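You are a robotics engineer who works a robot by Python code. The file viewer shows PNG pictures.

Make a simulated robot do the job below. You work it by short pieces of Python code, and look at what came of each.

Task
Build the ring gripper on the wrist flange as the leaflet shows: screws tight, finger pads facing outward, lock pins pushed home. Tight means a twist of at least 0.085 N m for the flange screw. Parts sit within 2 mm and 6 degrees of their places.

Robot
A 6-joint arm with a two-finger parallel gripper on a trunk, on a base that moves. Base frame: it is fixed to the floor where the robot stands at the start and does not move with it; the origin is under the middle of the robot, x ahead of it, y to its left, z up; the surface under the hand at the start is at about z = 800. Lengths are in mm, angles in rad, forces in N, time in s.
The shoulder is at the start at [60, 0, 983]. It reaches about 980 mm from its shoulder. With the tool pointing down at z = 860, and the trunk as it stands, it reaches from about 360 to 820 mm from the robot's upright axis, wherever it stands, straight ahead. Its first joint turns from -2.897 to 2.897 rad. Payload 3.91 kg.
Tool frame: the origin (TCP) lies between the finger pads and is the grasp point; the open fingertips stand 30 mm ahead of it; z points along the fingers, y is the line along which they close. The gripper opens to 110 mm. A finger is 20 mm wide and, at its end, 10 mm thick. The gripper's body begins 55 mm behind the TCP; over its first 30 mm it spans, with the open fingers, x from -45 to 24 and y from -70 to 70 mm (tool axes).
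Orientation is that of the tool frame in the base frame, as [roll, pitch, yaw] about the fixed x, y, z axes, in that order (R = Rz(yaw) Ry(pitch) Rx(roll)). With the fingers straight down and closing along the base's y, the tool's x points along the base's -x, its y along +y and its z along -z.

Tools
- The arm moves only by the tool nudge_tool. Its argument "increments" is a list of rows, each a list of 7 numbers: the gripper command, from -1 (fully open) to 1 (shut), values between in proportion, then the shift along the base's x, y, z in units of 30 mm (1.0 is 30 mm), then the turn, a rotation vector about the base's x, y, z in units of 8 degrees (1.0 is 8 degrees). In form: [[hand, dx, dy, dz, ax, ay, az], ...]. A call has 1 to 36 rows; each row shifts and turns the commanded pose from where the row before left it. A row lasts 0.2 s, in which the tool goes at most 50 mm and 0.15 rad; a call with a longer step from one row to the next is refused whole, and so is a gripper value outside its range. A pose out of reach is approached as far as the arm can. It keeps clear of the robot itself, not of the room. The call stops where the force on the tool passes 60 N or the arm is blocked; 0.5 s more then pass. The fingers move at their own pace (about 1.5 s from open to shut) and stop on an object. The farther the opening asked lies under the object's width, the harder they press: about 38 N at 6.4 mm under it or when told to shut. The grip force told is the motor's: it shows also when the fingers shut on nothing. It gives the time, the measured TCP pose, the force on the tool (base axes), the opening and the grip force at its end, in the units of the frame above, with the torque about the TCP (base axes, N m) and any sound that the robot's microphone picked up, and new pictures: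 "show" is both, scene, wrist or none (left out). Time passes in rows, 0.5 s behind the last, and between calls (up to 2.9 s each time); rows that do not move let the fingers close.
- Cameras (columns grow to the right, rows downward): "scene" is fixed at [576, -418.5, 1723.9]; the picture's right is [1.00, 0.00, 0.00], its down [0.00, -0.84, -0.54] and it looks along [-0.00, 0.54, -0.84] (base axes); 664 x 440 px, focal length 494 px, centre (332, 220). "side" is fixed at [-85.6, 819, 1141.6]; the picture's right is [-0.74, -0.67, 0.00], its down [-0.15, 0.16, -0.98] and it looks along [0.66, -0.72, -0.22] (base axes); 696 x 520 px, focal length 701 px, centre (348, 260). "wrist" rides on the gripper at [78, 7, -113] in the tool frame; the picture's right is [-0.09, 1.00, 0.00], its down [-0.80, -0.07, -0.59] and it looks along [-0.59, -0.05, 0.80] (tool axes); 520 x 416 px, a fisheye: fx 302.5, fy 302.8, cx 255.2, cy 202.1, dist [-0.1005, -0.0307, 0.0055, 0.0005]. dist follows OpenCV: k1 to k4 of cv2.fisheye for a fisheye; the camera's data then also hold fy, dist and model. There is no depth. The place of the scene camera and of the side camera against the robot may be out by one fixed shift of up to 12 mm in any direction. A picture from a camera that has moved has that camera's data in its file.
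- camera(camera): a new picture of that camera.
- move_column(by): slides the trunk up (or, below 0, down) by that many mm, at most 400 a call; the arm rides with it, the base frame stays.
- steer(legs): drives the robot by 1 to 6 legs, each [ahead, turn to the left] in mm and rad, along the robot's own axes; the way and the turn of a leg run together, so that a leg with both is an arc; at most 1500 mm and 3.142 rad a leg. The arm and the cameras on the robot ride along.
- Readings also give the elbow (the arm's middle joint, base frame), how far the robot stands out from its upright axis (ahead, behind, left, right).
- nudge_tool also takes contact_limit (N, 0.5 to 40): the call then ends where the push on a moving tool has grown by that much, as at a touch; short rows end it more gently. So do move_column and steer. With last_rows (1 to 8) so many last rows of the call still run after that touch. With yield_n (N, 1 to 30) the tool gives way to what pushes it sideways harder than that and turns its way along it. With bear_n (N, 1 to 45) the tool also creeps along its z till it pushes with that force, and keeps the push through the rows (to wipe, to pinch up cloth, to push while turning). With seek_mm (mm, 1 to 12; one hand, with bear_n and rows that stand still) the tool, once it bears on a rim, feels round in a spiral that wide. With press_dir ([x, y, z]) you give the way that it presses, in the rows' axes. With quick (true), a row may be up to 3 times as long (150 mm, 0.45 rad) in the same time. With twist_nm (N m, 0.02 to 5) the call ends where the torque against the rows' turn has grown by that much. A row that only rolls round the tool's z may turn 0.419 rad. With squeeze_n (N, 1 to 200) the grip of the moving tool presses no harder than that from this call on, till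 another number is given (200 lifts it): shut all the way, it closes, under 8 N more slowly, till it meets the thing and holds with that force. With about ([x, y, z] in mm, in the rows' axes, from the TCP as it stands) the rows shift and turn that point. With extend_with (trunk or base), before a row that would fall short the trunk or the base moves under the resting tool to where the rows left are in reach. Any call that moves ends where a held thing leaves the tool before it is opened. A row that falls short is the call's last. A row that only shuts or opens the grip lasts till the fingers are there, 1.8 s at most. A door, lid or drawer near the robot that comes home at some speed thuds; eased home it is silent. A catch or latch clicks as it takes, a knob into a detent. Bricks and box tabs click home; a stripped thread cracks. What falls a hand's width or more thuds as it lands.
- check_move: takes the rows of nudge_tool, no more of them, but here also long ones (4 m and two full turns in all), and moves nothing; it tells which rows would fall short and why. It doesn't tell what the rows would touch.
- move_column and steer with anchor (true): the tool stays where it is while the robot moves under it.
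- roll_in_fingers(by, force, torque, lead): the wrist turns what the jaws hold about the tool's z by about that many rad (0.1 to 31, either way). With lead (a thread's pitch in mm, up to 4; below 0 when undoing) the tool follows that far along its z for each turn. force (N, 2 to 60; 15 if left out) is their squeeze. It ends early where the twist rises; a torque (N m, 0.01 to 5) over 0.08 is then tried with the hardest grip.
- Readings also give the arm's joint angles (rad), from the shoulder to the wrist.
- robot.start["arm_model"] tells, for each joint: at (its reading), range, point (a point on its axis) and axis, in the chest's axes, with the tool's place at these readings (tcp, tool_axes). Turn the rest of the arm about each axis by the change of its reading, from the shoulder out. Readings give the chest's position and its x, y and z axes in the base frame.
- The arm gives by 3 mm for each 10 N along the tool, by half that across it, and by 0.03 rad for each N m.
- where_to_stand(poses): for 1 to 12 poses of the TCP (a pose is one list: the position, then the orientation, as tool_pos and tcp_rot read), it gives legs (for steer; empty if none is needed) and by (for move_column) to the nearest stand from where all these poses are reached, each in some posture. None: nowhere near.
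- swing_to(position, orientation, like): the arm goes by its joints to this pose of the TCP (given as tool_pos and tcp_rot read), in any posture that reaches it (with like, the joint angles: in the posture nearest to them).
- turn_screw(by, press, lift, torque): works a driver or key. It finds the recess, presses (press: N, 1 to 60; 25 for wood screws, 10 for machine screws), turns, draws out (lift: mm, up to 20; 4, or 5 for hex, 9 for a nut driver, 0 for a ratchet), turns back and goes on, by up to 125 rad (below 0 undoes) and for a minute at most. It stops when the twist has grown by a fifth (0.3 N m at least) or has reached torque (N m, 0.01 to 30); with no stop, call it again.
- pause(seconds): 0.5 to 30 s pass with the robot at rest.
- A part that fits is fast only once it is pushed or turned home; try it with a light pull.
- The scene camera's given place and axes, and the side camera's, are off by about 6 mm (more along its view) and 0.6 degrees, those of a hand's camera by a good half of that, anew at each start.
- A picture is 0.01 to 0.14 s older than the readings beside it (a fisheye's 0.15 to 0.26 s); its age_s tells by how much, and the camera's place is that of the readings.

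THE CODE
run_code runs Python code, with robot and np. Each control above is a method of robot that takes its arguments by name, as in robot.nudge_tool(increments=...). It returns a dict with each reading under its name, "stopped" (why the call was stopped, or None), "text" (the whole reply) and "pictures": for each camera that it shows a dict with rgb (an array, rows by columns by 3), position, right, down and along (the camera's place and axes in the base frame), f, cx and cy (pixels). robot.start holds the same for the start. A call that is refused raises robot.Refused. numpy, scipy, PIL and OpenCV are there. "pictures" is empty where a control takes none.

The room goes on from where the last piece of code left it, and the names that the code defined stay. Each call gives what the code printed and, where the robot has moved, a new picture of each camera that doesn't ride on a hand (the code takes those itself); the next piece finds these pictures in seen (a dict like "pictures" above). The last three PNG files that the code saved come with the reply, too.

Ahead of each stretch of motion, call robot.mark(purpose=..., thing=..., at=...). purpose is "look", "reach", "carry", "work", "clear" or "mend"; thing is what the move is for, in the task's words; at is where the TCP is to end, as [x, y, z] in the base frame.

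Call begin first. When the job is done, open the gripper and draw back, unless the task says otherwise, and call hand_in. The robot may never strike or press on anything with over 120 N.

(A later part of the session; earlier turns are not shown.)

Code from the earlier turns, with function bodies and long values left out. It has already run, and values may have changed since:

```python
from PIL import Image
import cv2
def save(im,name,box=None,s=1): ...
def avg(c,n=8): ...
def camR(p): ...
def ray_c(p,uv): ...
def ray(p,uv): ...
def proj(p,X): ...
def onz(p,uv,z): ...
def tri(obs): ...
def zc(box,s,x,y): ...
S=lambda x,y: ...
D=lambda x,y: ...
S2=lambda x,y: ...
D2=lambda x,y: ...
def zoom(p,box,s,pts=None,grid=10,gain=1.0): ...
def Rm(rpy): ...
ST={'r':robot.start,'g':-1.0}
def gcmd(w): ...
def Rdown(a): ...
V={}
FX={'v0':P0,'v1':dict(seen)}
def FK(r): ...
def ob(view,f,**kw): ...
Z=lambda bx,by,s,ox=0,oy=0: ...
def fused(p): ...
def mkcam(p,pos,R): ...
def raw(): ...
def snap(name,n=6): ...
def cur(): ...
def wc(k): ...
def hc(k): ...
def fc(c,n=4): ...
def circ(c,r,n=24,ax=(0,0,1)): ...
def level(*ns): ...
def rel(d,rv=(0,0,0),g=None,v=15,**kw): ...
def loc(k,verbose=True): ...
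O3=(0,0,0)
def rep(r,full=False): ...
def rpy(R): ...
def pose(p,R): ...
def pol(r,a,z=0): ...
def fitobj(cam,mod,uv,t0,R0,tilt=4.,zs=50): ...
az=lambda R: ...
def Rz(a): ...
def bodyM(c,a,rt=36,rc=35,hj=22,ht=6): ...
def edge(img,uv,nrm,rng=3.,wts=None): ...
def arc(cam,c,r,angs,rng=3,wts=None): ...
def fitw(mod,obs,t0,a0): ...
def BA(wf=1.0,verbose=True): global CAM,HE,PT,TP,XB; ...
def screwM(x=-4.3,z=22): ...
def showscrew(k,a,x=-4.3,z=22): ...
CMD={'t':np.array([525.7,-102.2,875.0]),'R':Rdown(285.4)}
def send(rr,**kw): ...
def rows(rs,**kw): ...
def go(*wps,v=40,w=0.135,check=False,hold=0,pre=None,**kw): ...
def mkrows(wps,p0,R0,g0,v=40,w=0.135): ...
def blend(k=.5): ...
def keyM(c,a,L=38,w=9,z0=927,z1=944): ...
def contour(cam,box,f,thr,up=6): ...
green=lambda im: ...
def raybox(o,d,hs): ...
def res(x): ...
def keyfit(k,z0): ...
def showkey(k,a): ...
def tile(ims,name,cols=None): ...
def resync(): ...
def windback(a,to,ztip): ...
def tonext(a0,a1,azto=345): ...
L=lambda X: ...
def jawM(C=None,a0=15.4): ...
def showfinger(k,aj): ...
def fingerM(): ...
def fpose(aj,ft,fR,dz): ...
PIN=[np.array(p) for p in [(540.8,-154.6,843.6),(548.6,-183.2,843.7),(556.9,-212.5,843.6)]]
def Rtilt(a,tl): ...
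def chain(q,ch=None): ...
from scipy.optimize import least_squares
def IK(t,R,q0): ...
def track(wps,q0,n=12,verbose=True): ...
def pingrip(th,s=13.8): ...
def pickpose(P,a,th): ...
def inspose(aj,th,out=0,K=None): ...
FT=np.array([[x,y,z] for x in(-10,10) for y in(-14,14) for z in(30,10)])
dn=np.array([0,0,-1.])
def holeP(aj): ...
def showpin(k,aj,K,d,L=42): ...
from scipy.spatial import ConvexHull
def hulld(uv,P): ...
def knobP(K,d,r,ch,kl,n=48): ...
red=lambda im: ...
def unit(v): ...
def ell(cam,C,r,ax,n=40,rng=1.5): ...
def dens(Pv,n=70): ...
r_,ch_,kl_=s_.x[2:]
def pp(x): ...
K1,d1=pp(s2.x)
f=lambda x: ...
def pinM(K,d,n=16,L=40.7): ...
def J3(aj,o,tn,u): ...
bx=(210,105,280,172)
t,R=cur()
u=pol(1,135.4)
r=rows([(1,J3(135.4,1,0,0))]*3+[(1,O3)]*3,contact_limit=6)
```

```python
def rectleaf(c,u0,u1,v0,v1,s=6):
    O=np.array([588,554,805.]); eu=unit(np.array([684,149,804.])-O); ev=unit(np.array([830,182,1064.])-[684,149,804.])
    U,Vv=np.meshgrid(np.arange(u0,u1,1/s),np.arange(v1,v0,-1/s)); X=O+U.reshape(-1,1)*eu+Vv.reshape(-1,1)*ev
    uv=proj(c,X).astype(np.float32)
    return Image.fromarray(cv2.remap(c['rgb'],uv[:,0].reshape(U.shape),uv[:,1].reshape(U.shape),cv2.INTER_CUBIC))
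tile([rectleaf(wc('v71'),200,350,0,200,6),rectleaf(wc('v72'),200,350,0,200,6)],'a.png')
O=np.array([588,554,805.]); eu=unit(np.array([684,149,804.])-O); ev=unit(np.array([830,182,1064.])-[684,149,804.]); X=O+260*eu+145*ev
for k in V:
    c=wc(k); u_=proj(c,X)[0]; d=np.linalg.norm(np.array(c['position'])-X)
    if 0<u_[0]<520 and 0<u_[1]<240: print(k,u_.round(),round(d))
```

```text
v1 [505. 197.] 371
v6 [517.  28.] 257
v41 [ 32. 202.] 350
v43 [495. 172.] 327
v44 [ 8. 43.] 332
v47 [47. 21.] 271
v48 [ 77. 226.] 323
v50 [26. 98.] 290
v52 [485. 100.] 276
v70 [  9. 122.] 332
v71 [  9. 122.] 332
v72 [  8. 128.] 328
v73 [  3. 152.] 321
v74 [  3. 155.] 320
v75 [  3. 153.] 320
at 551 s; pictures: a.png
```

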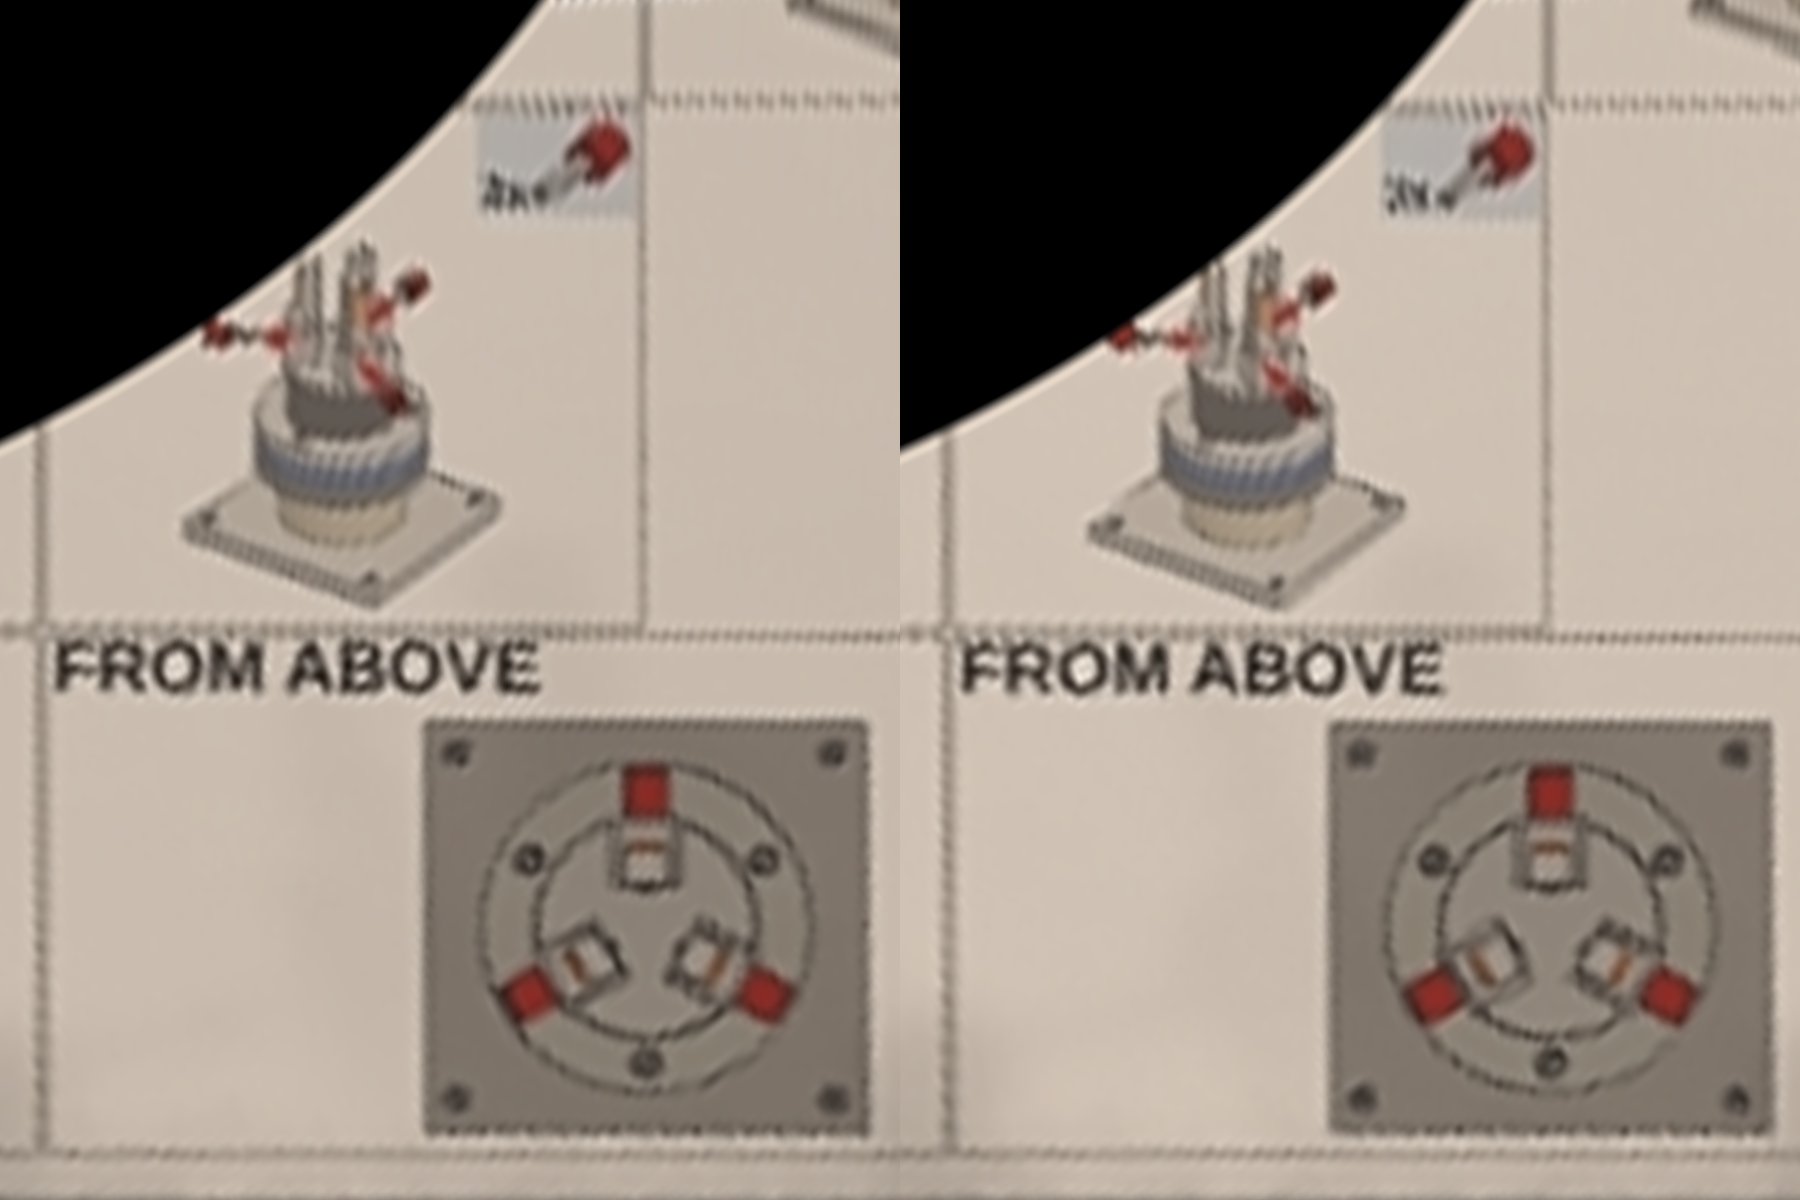

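```python
robot.mark(purpose='work',thing='lock pin',at=[float(x) for x in CMD['t']+J3(135.4,-3,0,0)])
ims=[]
def step(aj,dr,k=None,h=2,dz=0,dt=0):
    r=rows([(1,J3(aj,dr,dt,dz))]+[(1,O3)]*h)
    F=Rz(aj).T@np.array(r.get('mean force',r['contact_force'])); print('   >>> F out,tang,up',F.round(2),(Rz(aj).T@np.array(r['contact_force'])).round(1))
    p=snap(k,3); ims.append(zoom(p,(222,108,272,175),7,gain=1.2)); return F
for dr in (-1.5,-1.5,-2.5,-3,-3):
    F=step(135.4,dr)
    if F[0]>22: break
tile(ims,'a.png')
```

```text
t 551.4 pos [493.2, 184.7, 956.4] az -44.92 z [ 0.499 -0.49  -0.714] F [0.4, -0.1, 0.8] T [0.01, -0.03, 0.0] gap 13.2 37.8 stop None {'mean force': [-0.1, -0.21, 0.39], "joints allow a turn about the tool's z of": [3.84, -2.094]}
   fused [494.35 184.44 956.72] - cmd [-0.1  -1.01 -0.8 ] [ 9.8  4.7 -1.2]
   >>> F out,tang,up [-0.08  0.22  0.39] [-0.4 -0.2  0.8]
t 552.1 pos [495.7, 183.1, 956.3] az -44.92 z [ 0.499 -0.49  -0.714] F [-1.6, 1.2, 0.7] T [0.03, 0.02, -0.02] gap 13.2 37.7 stop None {'mean force': [-1.03, 1.1, 0.62], "joints allow a turn about the tool's z of": [3.84, -2.094]}
   fused [495.97 183.95 957.26] - cmd [ 0.45 -0.43 -0.26] [11.   5.2 -0.8]
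   >>> F out,tang,up [ 1.51 -0.06  0.62] [2.  0.3 0.7]
t 552.8 pos [495.7, 183.1, 956.4] az -45.03 z [ 0.498 -0.489 -0.716] F [-6.1, 4.3, -1.0] T [0.07, 0.07, -0.07] gap 13.2 37.8 stop None {'mean force': [-5.77, 5.16, -0.51], "joints allow a turn about the tool's z of": [3.84, -2.094]}
   fused [496.38 183.46 956.92] - cmd [-0.92  0.83 -0.6 ] [12.7  6.7 -2. ]
   >>> F out,tang,up [ 7.73  0.38 -0.51] [ 7.4  1.2 -1. ]
t 553.5 pos [495.8, 183.1, 956.6] az -45.09 z [ 0.495 -0.487 -0.719] F [-10.5, 9.4, -1.9] T [0.14, 0.12, -0.08] gap 13.2 37.2 stop None {'mean force': [-10.36, 9.69, -1.21], "joints allow a turn about the tool's z of": [3.84, -2.094]}
   fused [496.02 183.37 957.3 ] - cmd [-3.42  2.84 -0.22] [15.3  9.9 -3.7]
   >>> F out,tang,up [14.18  0.37 -1.21] [14.1  0.7 -1.9]
t 554.2 pos [495.8, 183.6, 958.3] az -44.98 z [ 0.491 -0.482 -0.726] F [-16.9, 14.1, -3.7] T [0.27, 0.3, -0.17] gap 13.2 38.0 stop None {'mean force': [-15.87, 14.18, -4.72], "joints allow a turn about the tool's z of": [3.84, -2.094]}
   fused [495.78 183.79 958.34] - cmd [-5.79  5.37  0.82] [22.2 15.8 -3.2]
   >>> F out,tang,up [21.26  1.05 -4.72] [21.9  1.8 -3.7]
at 554 s; pictures: scene, side, a.png
```

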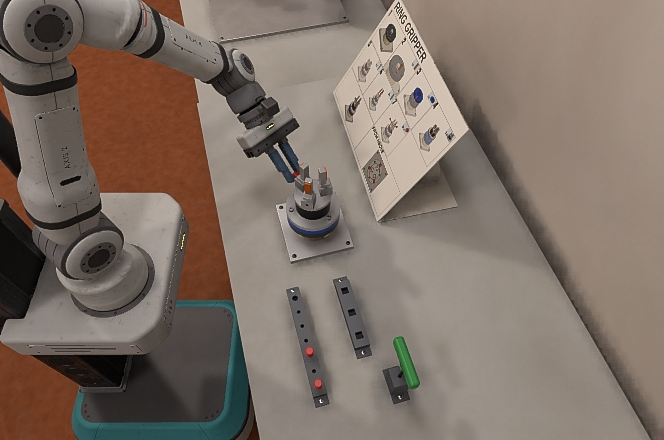

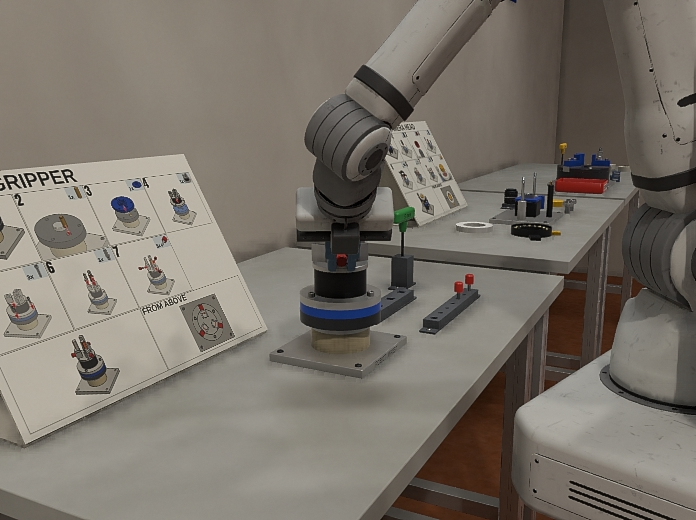

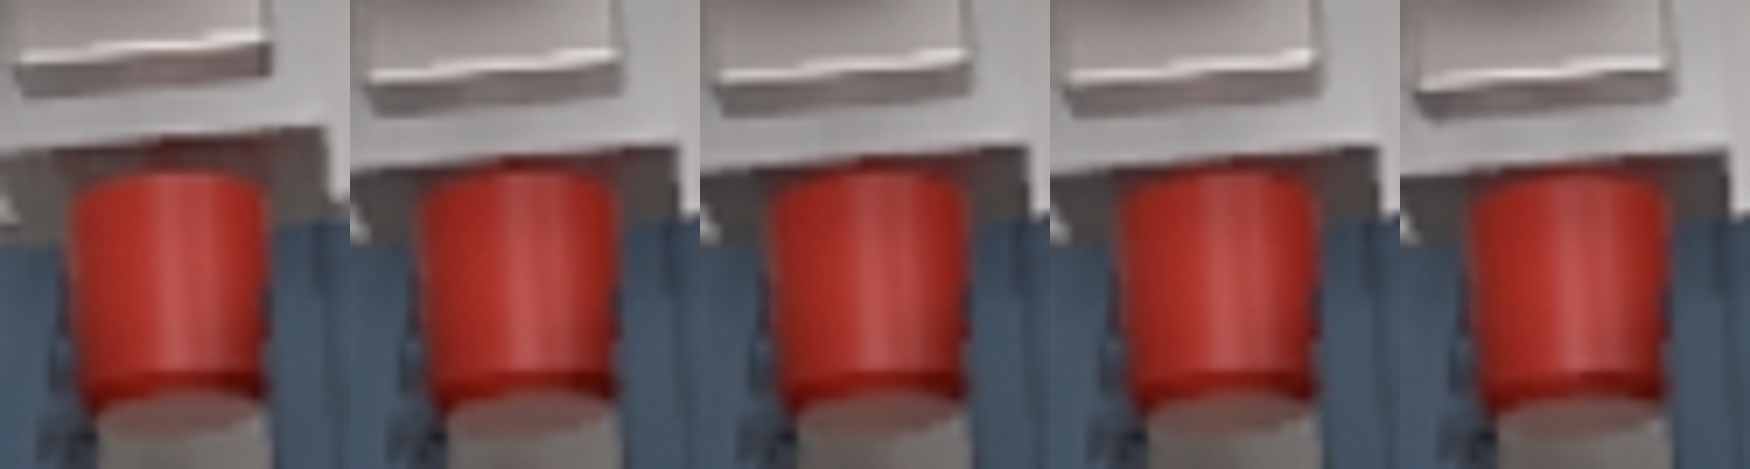

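```python
ims=[]
rows([(1,J3(135.4,4,0,0))])
F=step(135.4,4.7)
F=step(135.4,1.6)
tile(ims,'a.png')
```

```text
t 554.7 pos [495.8, 183.6, 958.2] az -45.03 z [ 0.495 -0.485 -0.721] F [-7.7, 8.6, -1.5] T [0.14, 0.16, -0.03] gap 13.2 38.2 stop None {"joints allow a turn about the tool's z of": [3.84, -2.094]}
   fused [496.2  183.43 957.46] - cmd [-2.52  2.21 -0.06] [17.5 10.4 -2.3]
t 555.3 pos [495.6, 183.7, 957.8] az -44.92 z [ 0.499 -0.491 -0.714] F [-0.2, -0.1, 1.1] T [-0.01, -0.03, -0.03] gap 13.2 38.2 stop None {'mean force': [-0.6, 0.27, 0.41], "joints allow a turn about the tool's z of": [3.84, -2.094]}
   fused [495.6  183.33 957.72] - cmd [ 0.23 -1.2   0.2 ] [ 9.5  5.2 -2.1]
   >>> F out,tang,up [0.62 0.23 0.41] [0.1 0.2 1.1]
t 556.0 pos [494.9, 184.3, 957.7] az -44.92 z [ 0.499 -0.491 -0.714] F [-0.7, -0.4, 0.0] T [-0.01, -0.02, -0.03] gap 13.2 37.8 stop None {'mean force': [-0.15, 0.29, 0.27], "joints allow a turn about the tool's z of": [3.84, -2.094]}
   fused [494.76 184.06 957.46] - cmd [ 0.52 -1.59 -0.06] [ 9.6  5.1 -1.7]
   >>> F out,tang,up [ 0.31 -0.1   0.27] [0.2 0.8 0. ]
at 556 s; pictures: scene, side, a.png
```

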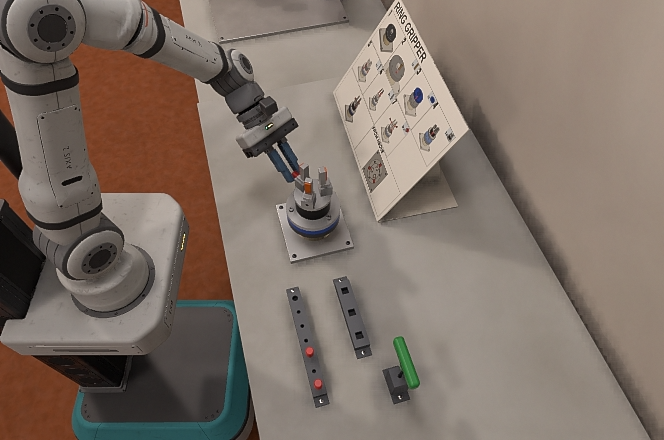

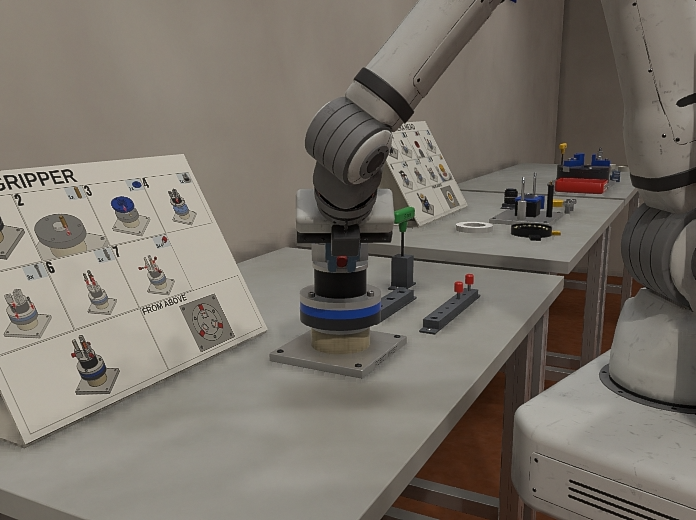

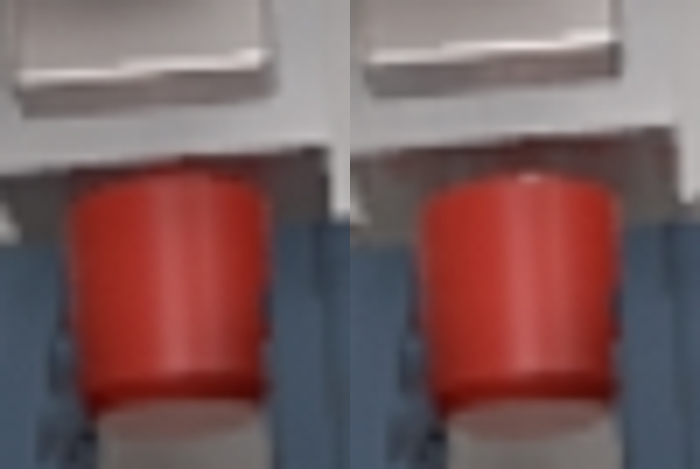

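```python
robot.mark(purpose='work',thing='lock pin',at=[float(x) for x in CMD['t']+J3(135.4,25,0,0)])
rows([(1,J3(135.4,3,0,0))]+[(1,J3(135.4,5,0,0))]*4+[(1,J3(135.4,2,0,0))]+[(1,O3)]*2,contact_limit=8)
snap('v76')
tile([zoom(V['v72'],(205,65,290,180),8,gain=1.2),zoom(V['v76'],(205,65,290,180),8,gain=1.2),zoom(FX['v72']['side'],(326,245,362,285),14,gain=1.6)],'a.png')
tile([zoom(FX['v72']['side'],(326,245,362,285),18,gain=1.6),zoom(fc('side'),(326,245,362,285),18,gain=1.6)],'b.png')
```

```text
t 557.8 pos [476.9, 202.4, 956.8] az -44.92 z [ 0.499 -0.491 -0.714] F [-0.4, -0.4, -0.5] T [-0.01, 0.02, 0.0] gap 13.2 38.3 stop None {'mean force': [-0.28, 0.18, 0.24], "joints allow a turn about the tool's z of": [3.665, -2.094]}
   fused [476.24 202.09 956.61] - cmd [-0.2  -1.11 -0.91] [10.   5.2 -1.8]
at 558 s; pictures: scene, side, a.png, b.png
```

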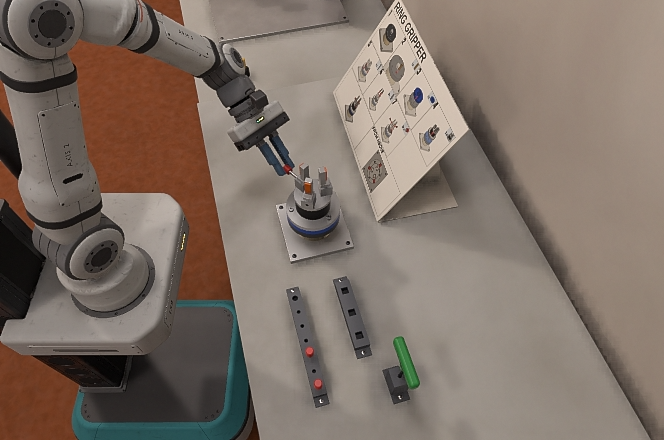

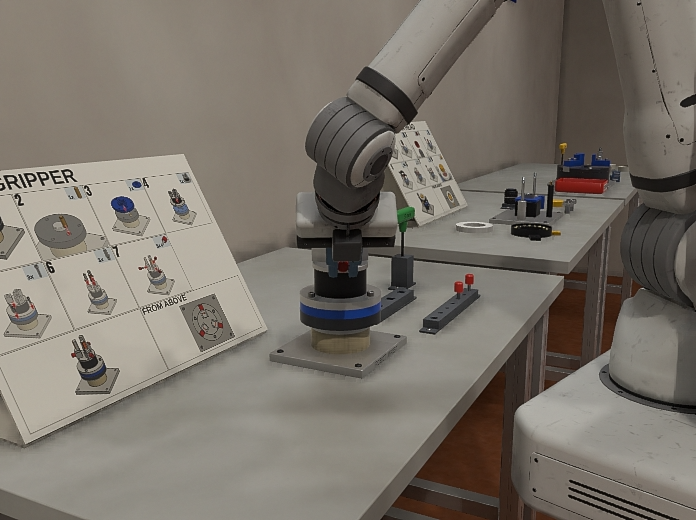

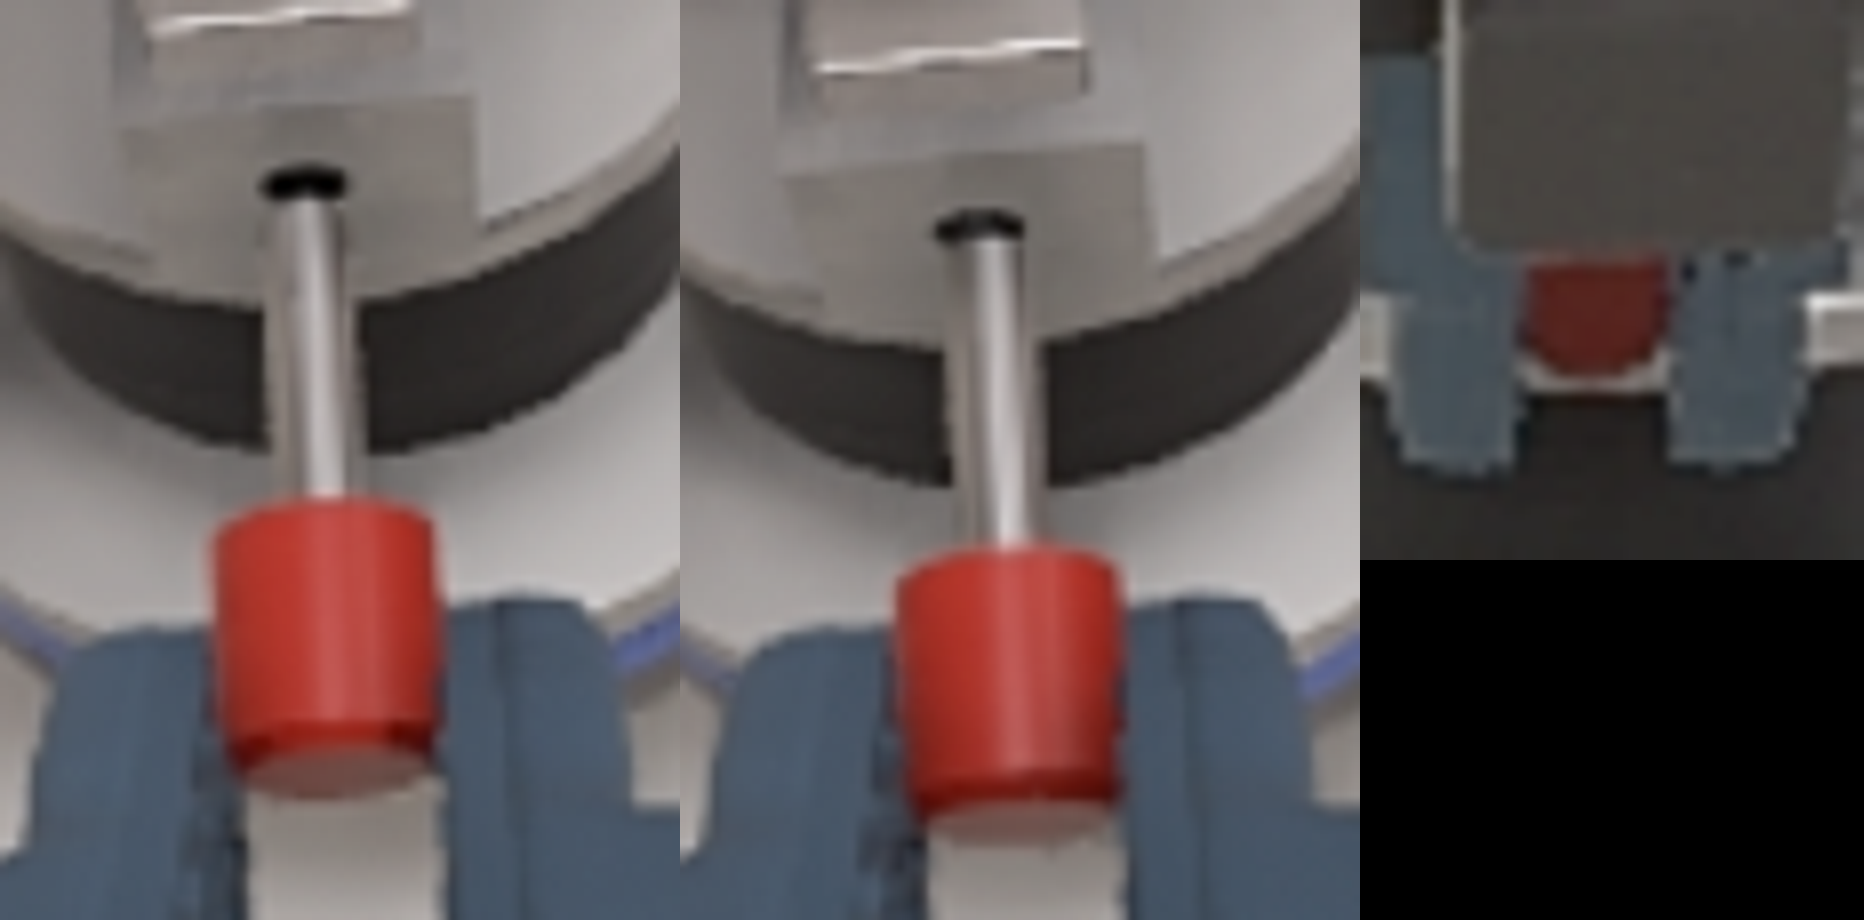

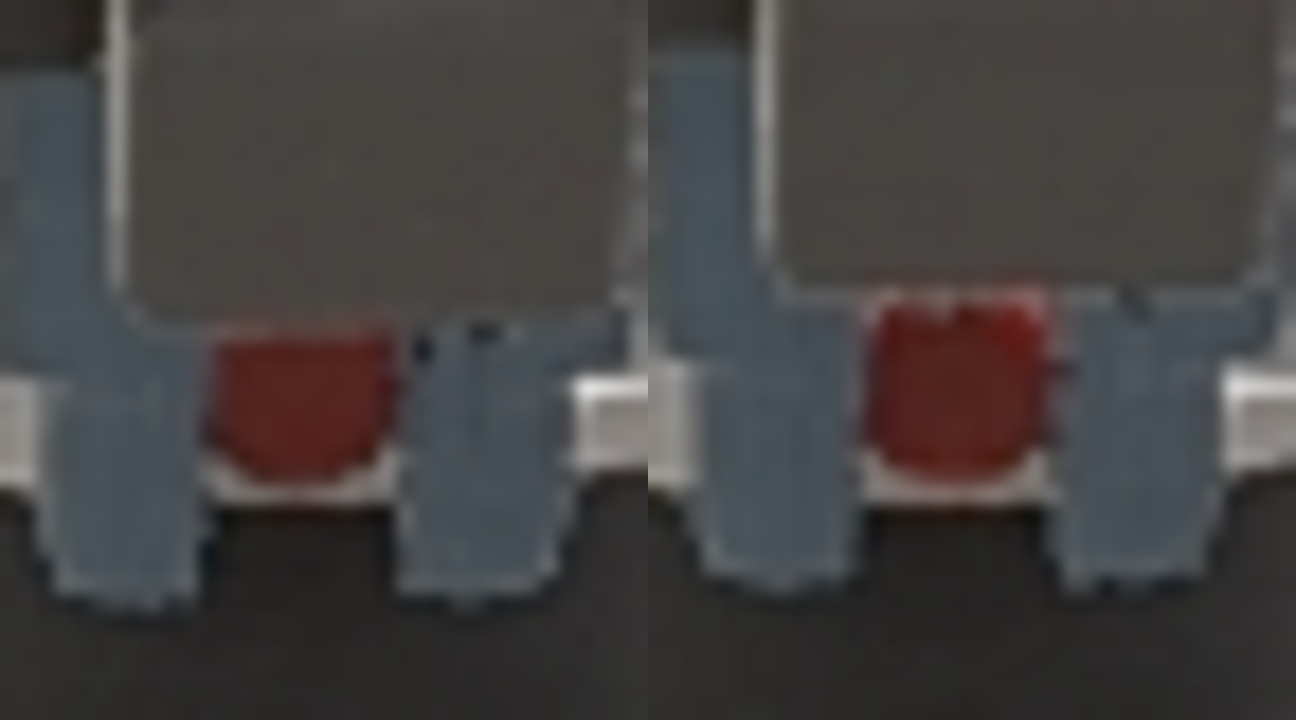

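```python
robot.mark(purpose='work',thing='lock pin',at=[float(x) for x in CMD['t']+J3(135.4,-27,0,0)])
r=rows([(1,J3(135.4,-2,-.3,0)),(1,J3(135.4,-2.5,0,0))]+[(1,J3(135.4,-4,0,0))]*4+[(1,J3(135.4,-3,0,0))]+[(1,O3)]*2,contact_limit=7)
ims=[zoom(snap(None,3),(222,108,272,175),7,gain=1.2)]
if not r['stopped']:
    for dr in (-1.8,-1.5,-2,-2.5):
        F=step(135.4,dr)
tile(ims,'a.png')
```

```text
t 559.8 pos [492.5, 185.6, 956.5] az -44.81 z [ 0.501 -0.488 -0.714] F [2.2, 2.0, -0.3] T [0.02, -0.06, 0.05] gap 13.2 37.9 stop None {'mean force': [0.81, 0.98, -0.38], "joints allow a turn about the tool's z of": [3.84, -2.094]}
   fused [492.94 185.4  957.35] - cmd [-0.44 -1.52 -0.17] [11.4  4.   1.7]
t 560.5 pos [494.4, 185.1, 957.2] az -44.86 z [ 0.498 -0.488 -0.717] F [-0.3, 0.3, -2.4] T [0.09, 0.04, -0.01] gap 13.2 37.8 stop None {'mean force': [0.15, 0.44, -1.53], "joints allow a turn about the tool's z of": [3.84, -2.094]}
   fused [493.86 184.36 958.1 ] - cmd [-0.8  -1.29  0.58] [12.8  7.5 -0.5]
   >>> F out,tang,up [ 0.2  -0.42 -1.53] [ 0.4 -0.  -2.4]
t 561.2 pos [494.7, 184.3, 958.2] az -44.86 z [ 0.499 -0.489 -0.716] F [-2.7, 1.2, -1.0] T [-0.01, 0.05, -0.03] gap 13.2 37.8 stop None {'mean force': [-2.07, 1.03, -0.46], "joints allow a turn about the tool's z of": [3.84, -2.094]}
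   fused [495.08 183.49 957.96] - cmd [-0.65 -1.11  0.44] [10.3  6.9 -1.7]
   >>> F out,tang,up [ 2.2   0.72 -0.46] [ 2.8  1.  -1. ]
t 561.9 pos [494.7, 184.2, 958.4] az -45.03 z [ 0.495 -0.488 -0.719] F [-7.2, 4.5, -0.5] T [0.1, 0.11, -0.08] gap 13.2 38.6 stop None {'mean force': [-5.45, 4.51, -0.67], "joints allow a turn about the tool's z of": [3.84, -2.094]}
   fused [495.05 183.84 957.94] - cmd [-2.11  0.64  0.42] [14.2  8.7 -3.1]
   >>> F out,tang,up [ 7.05  0.62 -0.67] [ 8.3  1.9 -0.5]
t 562.6 pos [494.8, 184.2, 958.5] az -44.98 z [ 0.495 -0.484 -0.722] F [-9.1, 9.0, -0.6] T [0.19, 0.17, -0.07] gap 13.2 37.9 stop None {'mean force': [-8.54, 9.22, -1.09], "joints allow a turn about the tool's z of": [3.84, -2.094]}
   fused [495.48 183.69 958.  ] - cmd [-3.45  2.25  0.48] [18.  10.3 -1.7]
   >>> F out,tang,up [12.55 -0.57 -1.09] [12.8 -0.  -0.6]
at 563 s; pictures: scene, side, a.png
```

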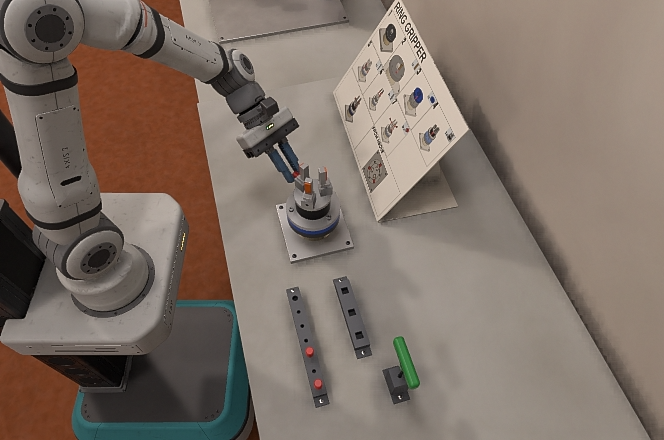

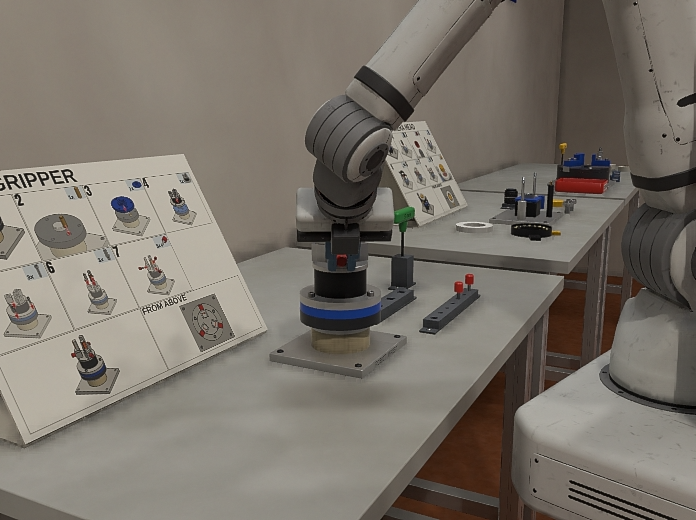

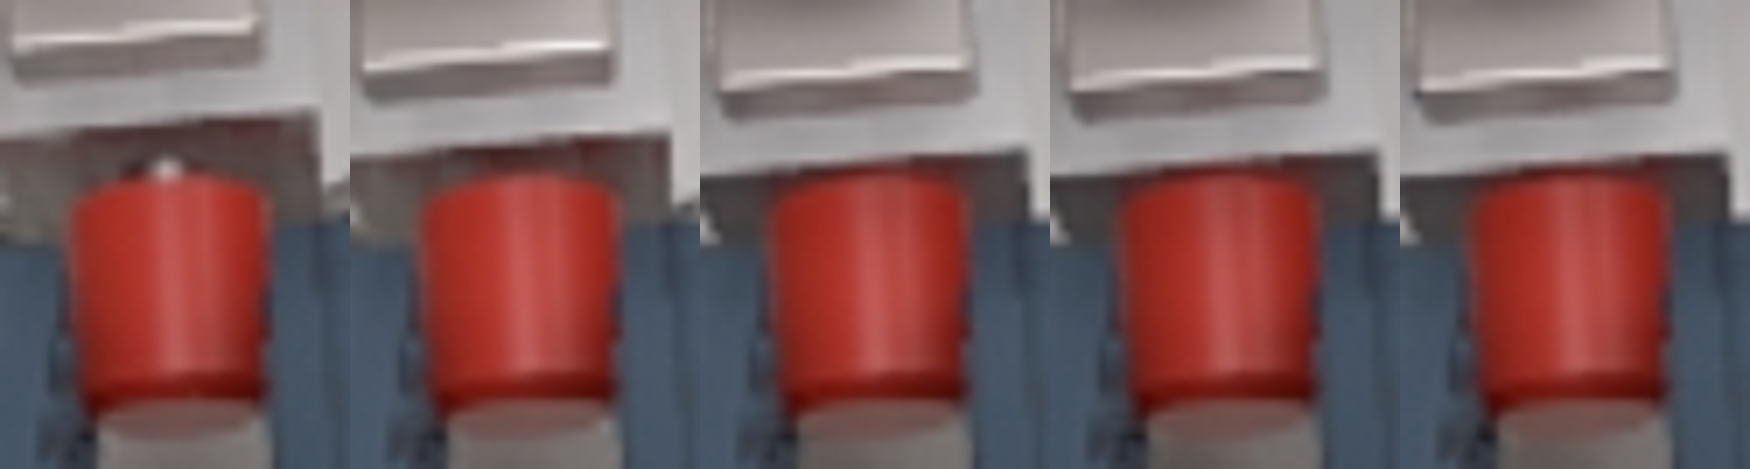

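```python
ims=[]
rows([(1,J3(135.4,3.4,0,0))])
F=step(135.4,3.4,h=3)
tile(ims,'a.png')
```

```text
t 563.0 pos [494.7, 184.2, 958.4] az -44.98 z [ 0.497 -0.486 -0.719] F [-3.3, 3.7, -1.3] T [0.1, 0.07, -0.02] gap 13.2 38.0 stop None {"joints allow a turn about the tool's z of": [3.84, -2.094]}
   fused [495.33 183.46 958.11] - cmd [-1.18 -0.37  0.59] [15.3  8.8 -2. ]
t 563.9 pos [494.2, 184.3, 956.8] az -44.92 z [ 0.499 -0.491 -0.714] F [-0.6, 0.7, 0.0] T [0.01, 0.05, 0.0] gap 13.2 38.4 stop None {'mean force': [0.11, 0.13, 0.1], "joints allow a turn about the tool's z of": [3.84, -2.094]}
   fused [494.52 183.65 957.16] - cmd [ 0.43 -2.57 -0.36] [10.1  5.3 -1.3]
   >>> F out,tang,up [ 0.01 -0.17  0.1 ] [ 0.9 -0.1  0. ]
at 564 s; pictures: scene, side, a.png
```

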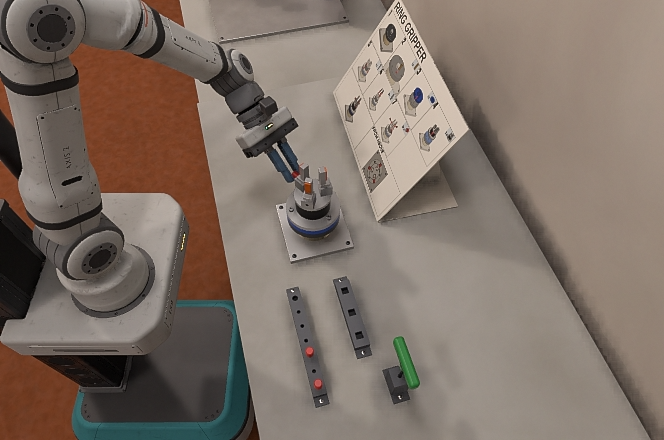

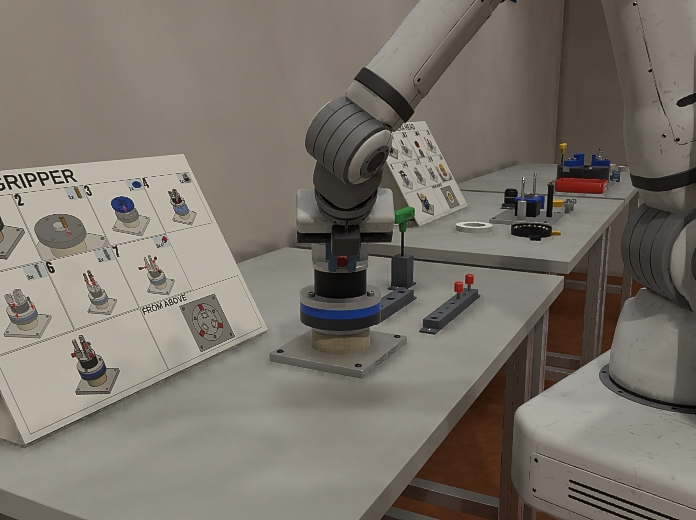

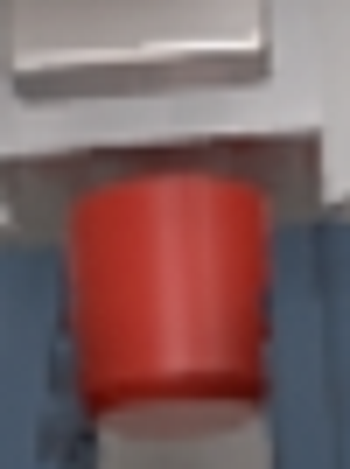

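```python
ims=[]
F=step(135.4,-3.0)
robot.mark(purpose='clear',thing='lock pin',at=[float(x) for x in CMD['t']+J3(135.4,30,0,25)])
g=gcmd(28)
rows([(g,O3)]*2)
snap('v77'); ims.append(zoom(V['v77'],(222,108,272,175),7,gain=1.2))
tile(ims+[zoom(V['v77'],(195,65,300,185),7,gain=1.2)],'a.png')
```

```text
t 564.6 pos [495.8, 183.6, 958.0] az -44.92 z [ 0.498 -0.487 -0.717] F [-1.3, 2.7, -0.2] T [0.03, 0.05, 0.05] gap 13.2 37.3 stop None {'mean force': [-1.74, 3.15, 0.54], "joints allow a turn about the tool's z of": [3.84, -2.094]}
   fused [495.36 182.86 957.01] - cmd [-0.86 -1.25 -0.51] [14.   6.5 -0.2]
   >>> F out,tang,up [ 3.45 -1.02  0.54] [ 2.8 -1.  -0.2]
t 565.6 pos [497.1, 183.4, 957.2] az -44.92 z [ 0.498 -0.487 -0.717] F [-0.2, -0.1, -0.1] T [-0.01, -0.02, -0.01] gap 28.2 0.1 stop None {'mean force': [-0.44, 0.68, 0.0], "joints allow a turn about the tool's z of": [3.84, -2.094]}
   fused [496.97 182.59 957.11] - cmd [ 0.74 -1.52 -0.41] [13.5  6.2 -0.5]
at 566 s; pictures: scene, side, a.png
```

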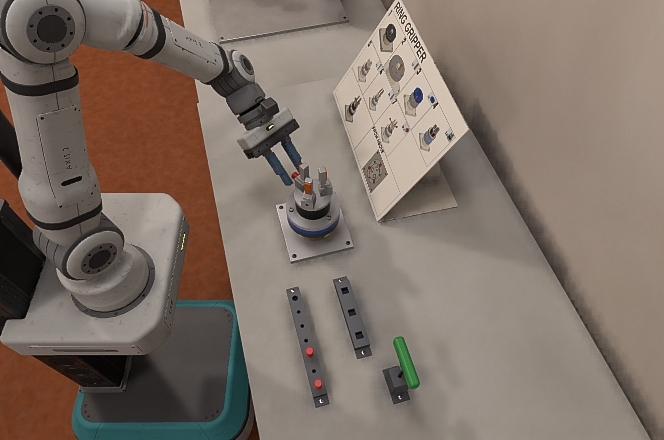

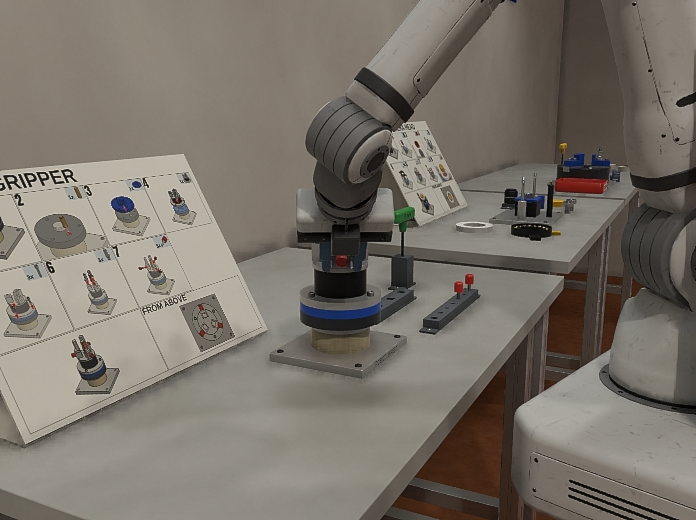

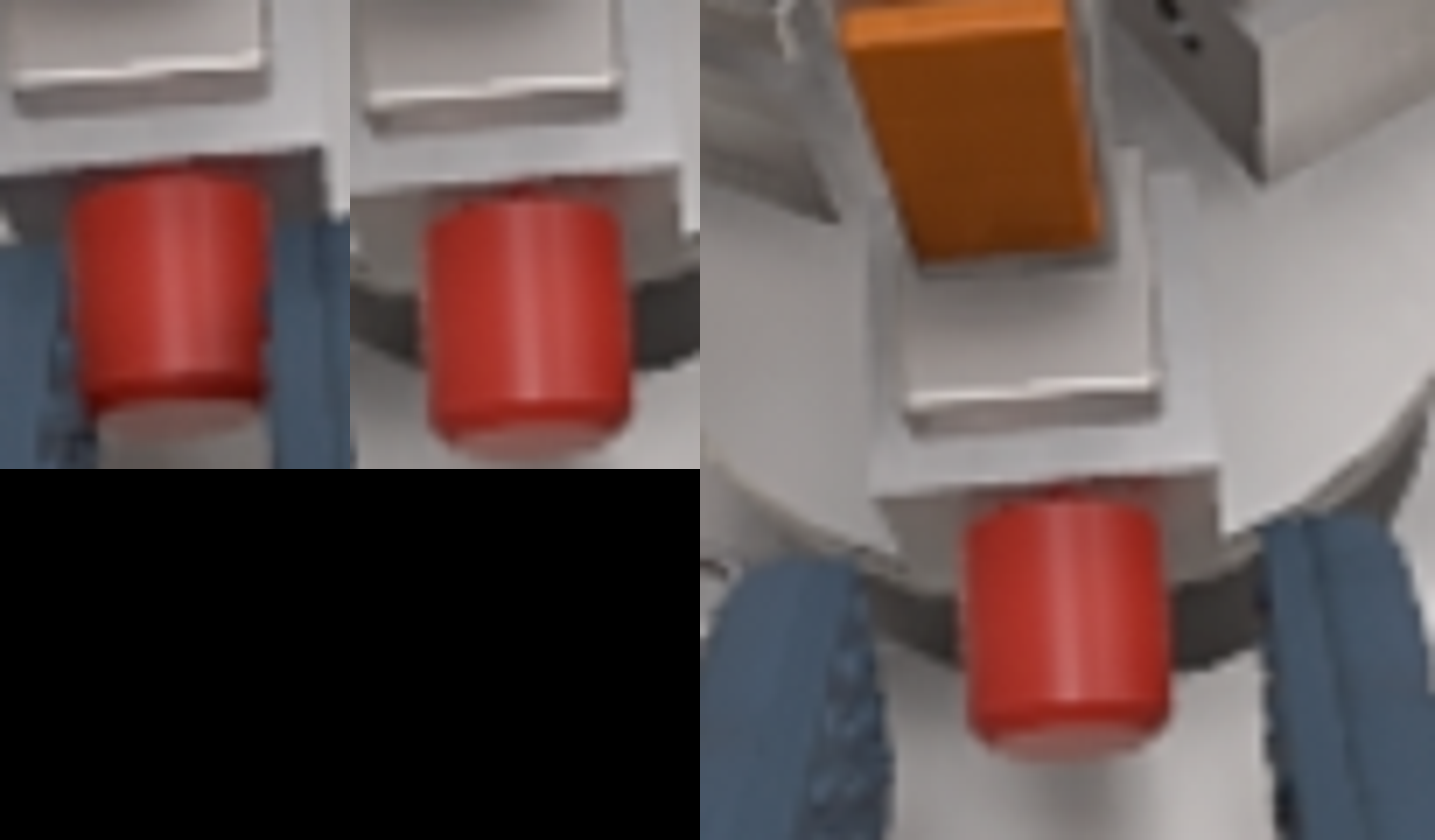

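```python
resync(); t0=CMD['t'].copy()
PB,RB=pickpose(PIN[0]+[0,0,3.0],270,55)
W=[(t0+J3(135.4,22,0,14),CMD['R'],g),((452,185,990),Rtilt(312,38)),((450,85,1000),Rtilt(300,12)),((505,-70,960),Rtilt(280,-32)),(PB+[-2,8,36],Rtilt(270,-54)),(PB+[0,0,16],RB),(PB,RB)]
Q=track(W,np.array(ST['r']['joint angles']))
go(*W,v=36,check=True)
```

```text
[481. 198. 971.] q [-0.9   0.18  2.24 -0.92  1.06 -0.85] min|q5| 1.01 wrist [ 379.  298. 1118.] elbow [ 208.   84. 1370.]
[452 185 990] q [-0.89  0.07  2.26 -0.76  1.08 -0.95] min|q5| 1.06 wrist [ 368.  279. 1152.] elbow [ 182.   50. 1379.]
[ 450   85 1000] q [-0.4  -0.12  2.31 -0.26  0.94 -1.54] min|q5| 0.94 wrist [ 429.  122. 1201.] elbow [ 131.   -5. 1384.]
[505 -70 960] q [ 0.43  0.23  2.1   0.49  1.19 -2.45] min|q5| 0.9 wrist [ 524. -177. 1134.] elbow [ 258.  -54. 1363.]
[ 539. -165.  894.] q [ 0.69  0.62  1.87  0.68  1.42 -2.65] min|q5| 1.2 wrist [ 539. -331. 1015.] elbow [ 343. -169. 1286.]
[ 541. -173.  874.] q [ 0.71  0.68  1.84  0.68  1.41 -2.68] min|q5| 1.41 wrist [ 541. -341.  992.] elbow [ 354. -182. 1271.]
[ 541. -173.  858.] q [ 0.71  0.71  1.84  0.69  1.39 -2.7 ] min|q5| 1.39 wrist [ 541. -341.  976.] elbow [ 360. -188. 1262.]
19 every row is in reach
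at 566 s; pictures: scene, side
```

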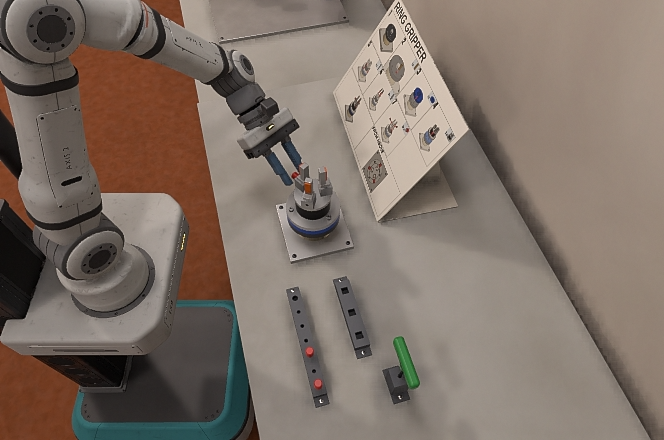

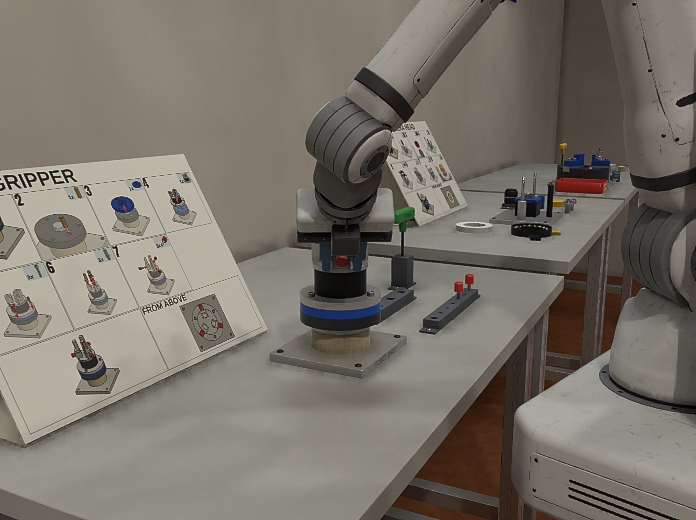

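```python
robot.mark(purpose='reach',thing='lock pin',at=[float(x) for x in PB])
go(*W,v=36,hold=3)
def fitknob(k,K0,d0,prior=1.0,fixd=False):
    h_=hc(k); e0=np.array([d0[2],0,-d0[0]]); x=np.zeros(5)
    def pp(x): return K0+x[0]*d0+x[1]*e0+[0,x[2],0],unit(d0+x[3]*e0+[0,x[4],0])
    # coarse: centroid of red
    u0=proj(h_,K0+8*d0)[0].astype(int); sub=h_['rgb'][u0[1]-32:u0[1]+32,u0[0]-26:u0[0]+26].astype(float)
    best=None
    for a in np.arange(-4,4.1,.5):
        for b in np.arange(-3,3.1,.5):
            K,d=pp([a,0,b,0,0]); P0=proj(h_,knobP(K,d,r_,ch_,kl_,16))-[u0[0]-26,u0[1]-32]; m=np.zeros(sub.shape[:2],np.uint8)
            cv2.fillConvexPoly(m,cv2.convexHull((P0*16).astype(np.int32)),1,shift=4); sc_=((red(sub)>.4)*2.-1)[m>0].sum()-.3*(a*a+b*b)
            if best is None or sc_>best[0]: best=(sc_,a,b)
    x[0],x[2]=best[1:]
    for it in range(2):
        K,d=pp(x); P0=proj(h_,knobP(K,d,r_,ch_,kl_)); uv,st=edge(h_['rgb'],*dens(P0[ConvexHull(P0).vertices]),1.6); uvT,st=ell(h_,K,r_-ch_,d,40,1.2)
        def f(x):
            K,d=pp(x); return np.r_[hulld(uv,proj(h_,knobP(K,d,r_,ch_,kl_))),hulld(uvT,proj(h_,circ(K,r_-ch_,48,d))),np.repeat(x[1]/prior/10,100),np.repeat(x[3:]*(10 if fixd else .1),100)]
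        s=least_squares(f,x,loss='soft_l1',f_scale=.3); x=s.x
    print('fit',x.round(3),np.abs(s.fun[:110]).mean().round(2)); return pp(x)
snap('v78'); c=wc('v78'); t,R=fused(V['v78'])
K0=R.T@(PIN[0]-t); d0=R.T@dn; KB,dB=fitknob('v78',K0,d0,.5,True)
print(K0,KB,dB,'corner s',(np.array([10,0,30])-KB)@dB,'off',(np.array([10,0,30])-KB)@np.array([dB[2],0,-dB[0]]))
s=fc('side'); sc=fc('scene'); M=np.vstack([pinM(t+R@KB,R@dB),t+FT@R.T])
tile([zoom(c,(170,70,330,230),6,proj(c,M),gain=1.2),zoom(s,(430,245,500,310),14,proj(s,M),gain=1.2)],'a.png')
tile([zoom(s,(305,205,375,280),12,gain=1.3),zoom(sc,(285,158,340,215),16)],'b.png')
```

```text
t 570.1 pos [540.7, -172.7, 858.7] az -89.84 z [-0.002  0.817 -0.577] F [0.0, -0.5, 0.4] T [0.0, -0.02, 0.03] gap 28.2 0.0 stop None {'mean force': [-0.04, 0.23, 0.0], "joints allow a turn about the tool's z of": [5.585, -0.175]}
   fused [ 540.52 -172.98  858.44] - cmd [-0.28  0.46  0.24] [-3.3 -0.7  1.8]
fit [-2.964 -0.092 -0.157  0.003  0.001] 0.25
[ 1.536 -0.305 23.567] [-0.939 -0.464 21.934] [0.819 0.002 0.574] corner s 13.588228331242838 off -0.32741302358010493
at 570 s; pictures: scene, side, a.png, b.png
```

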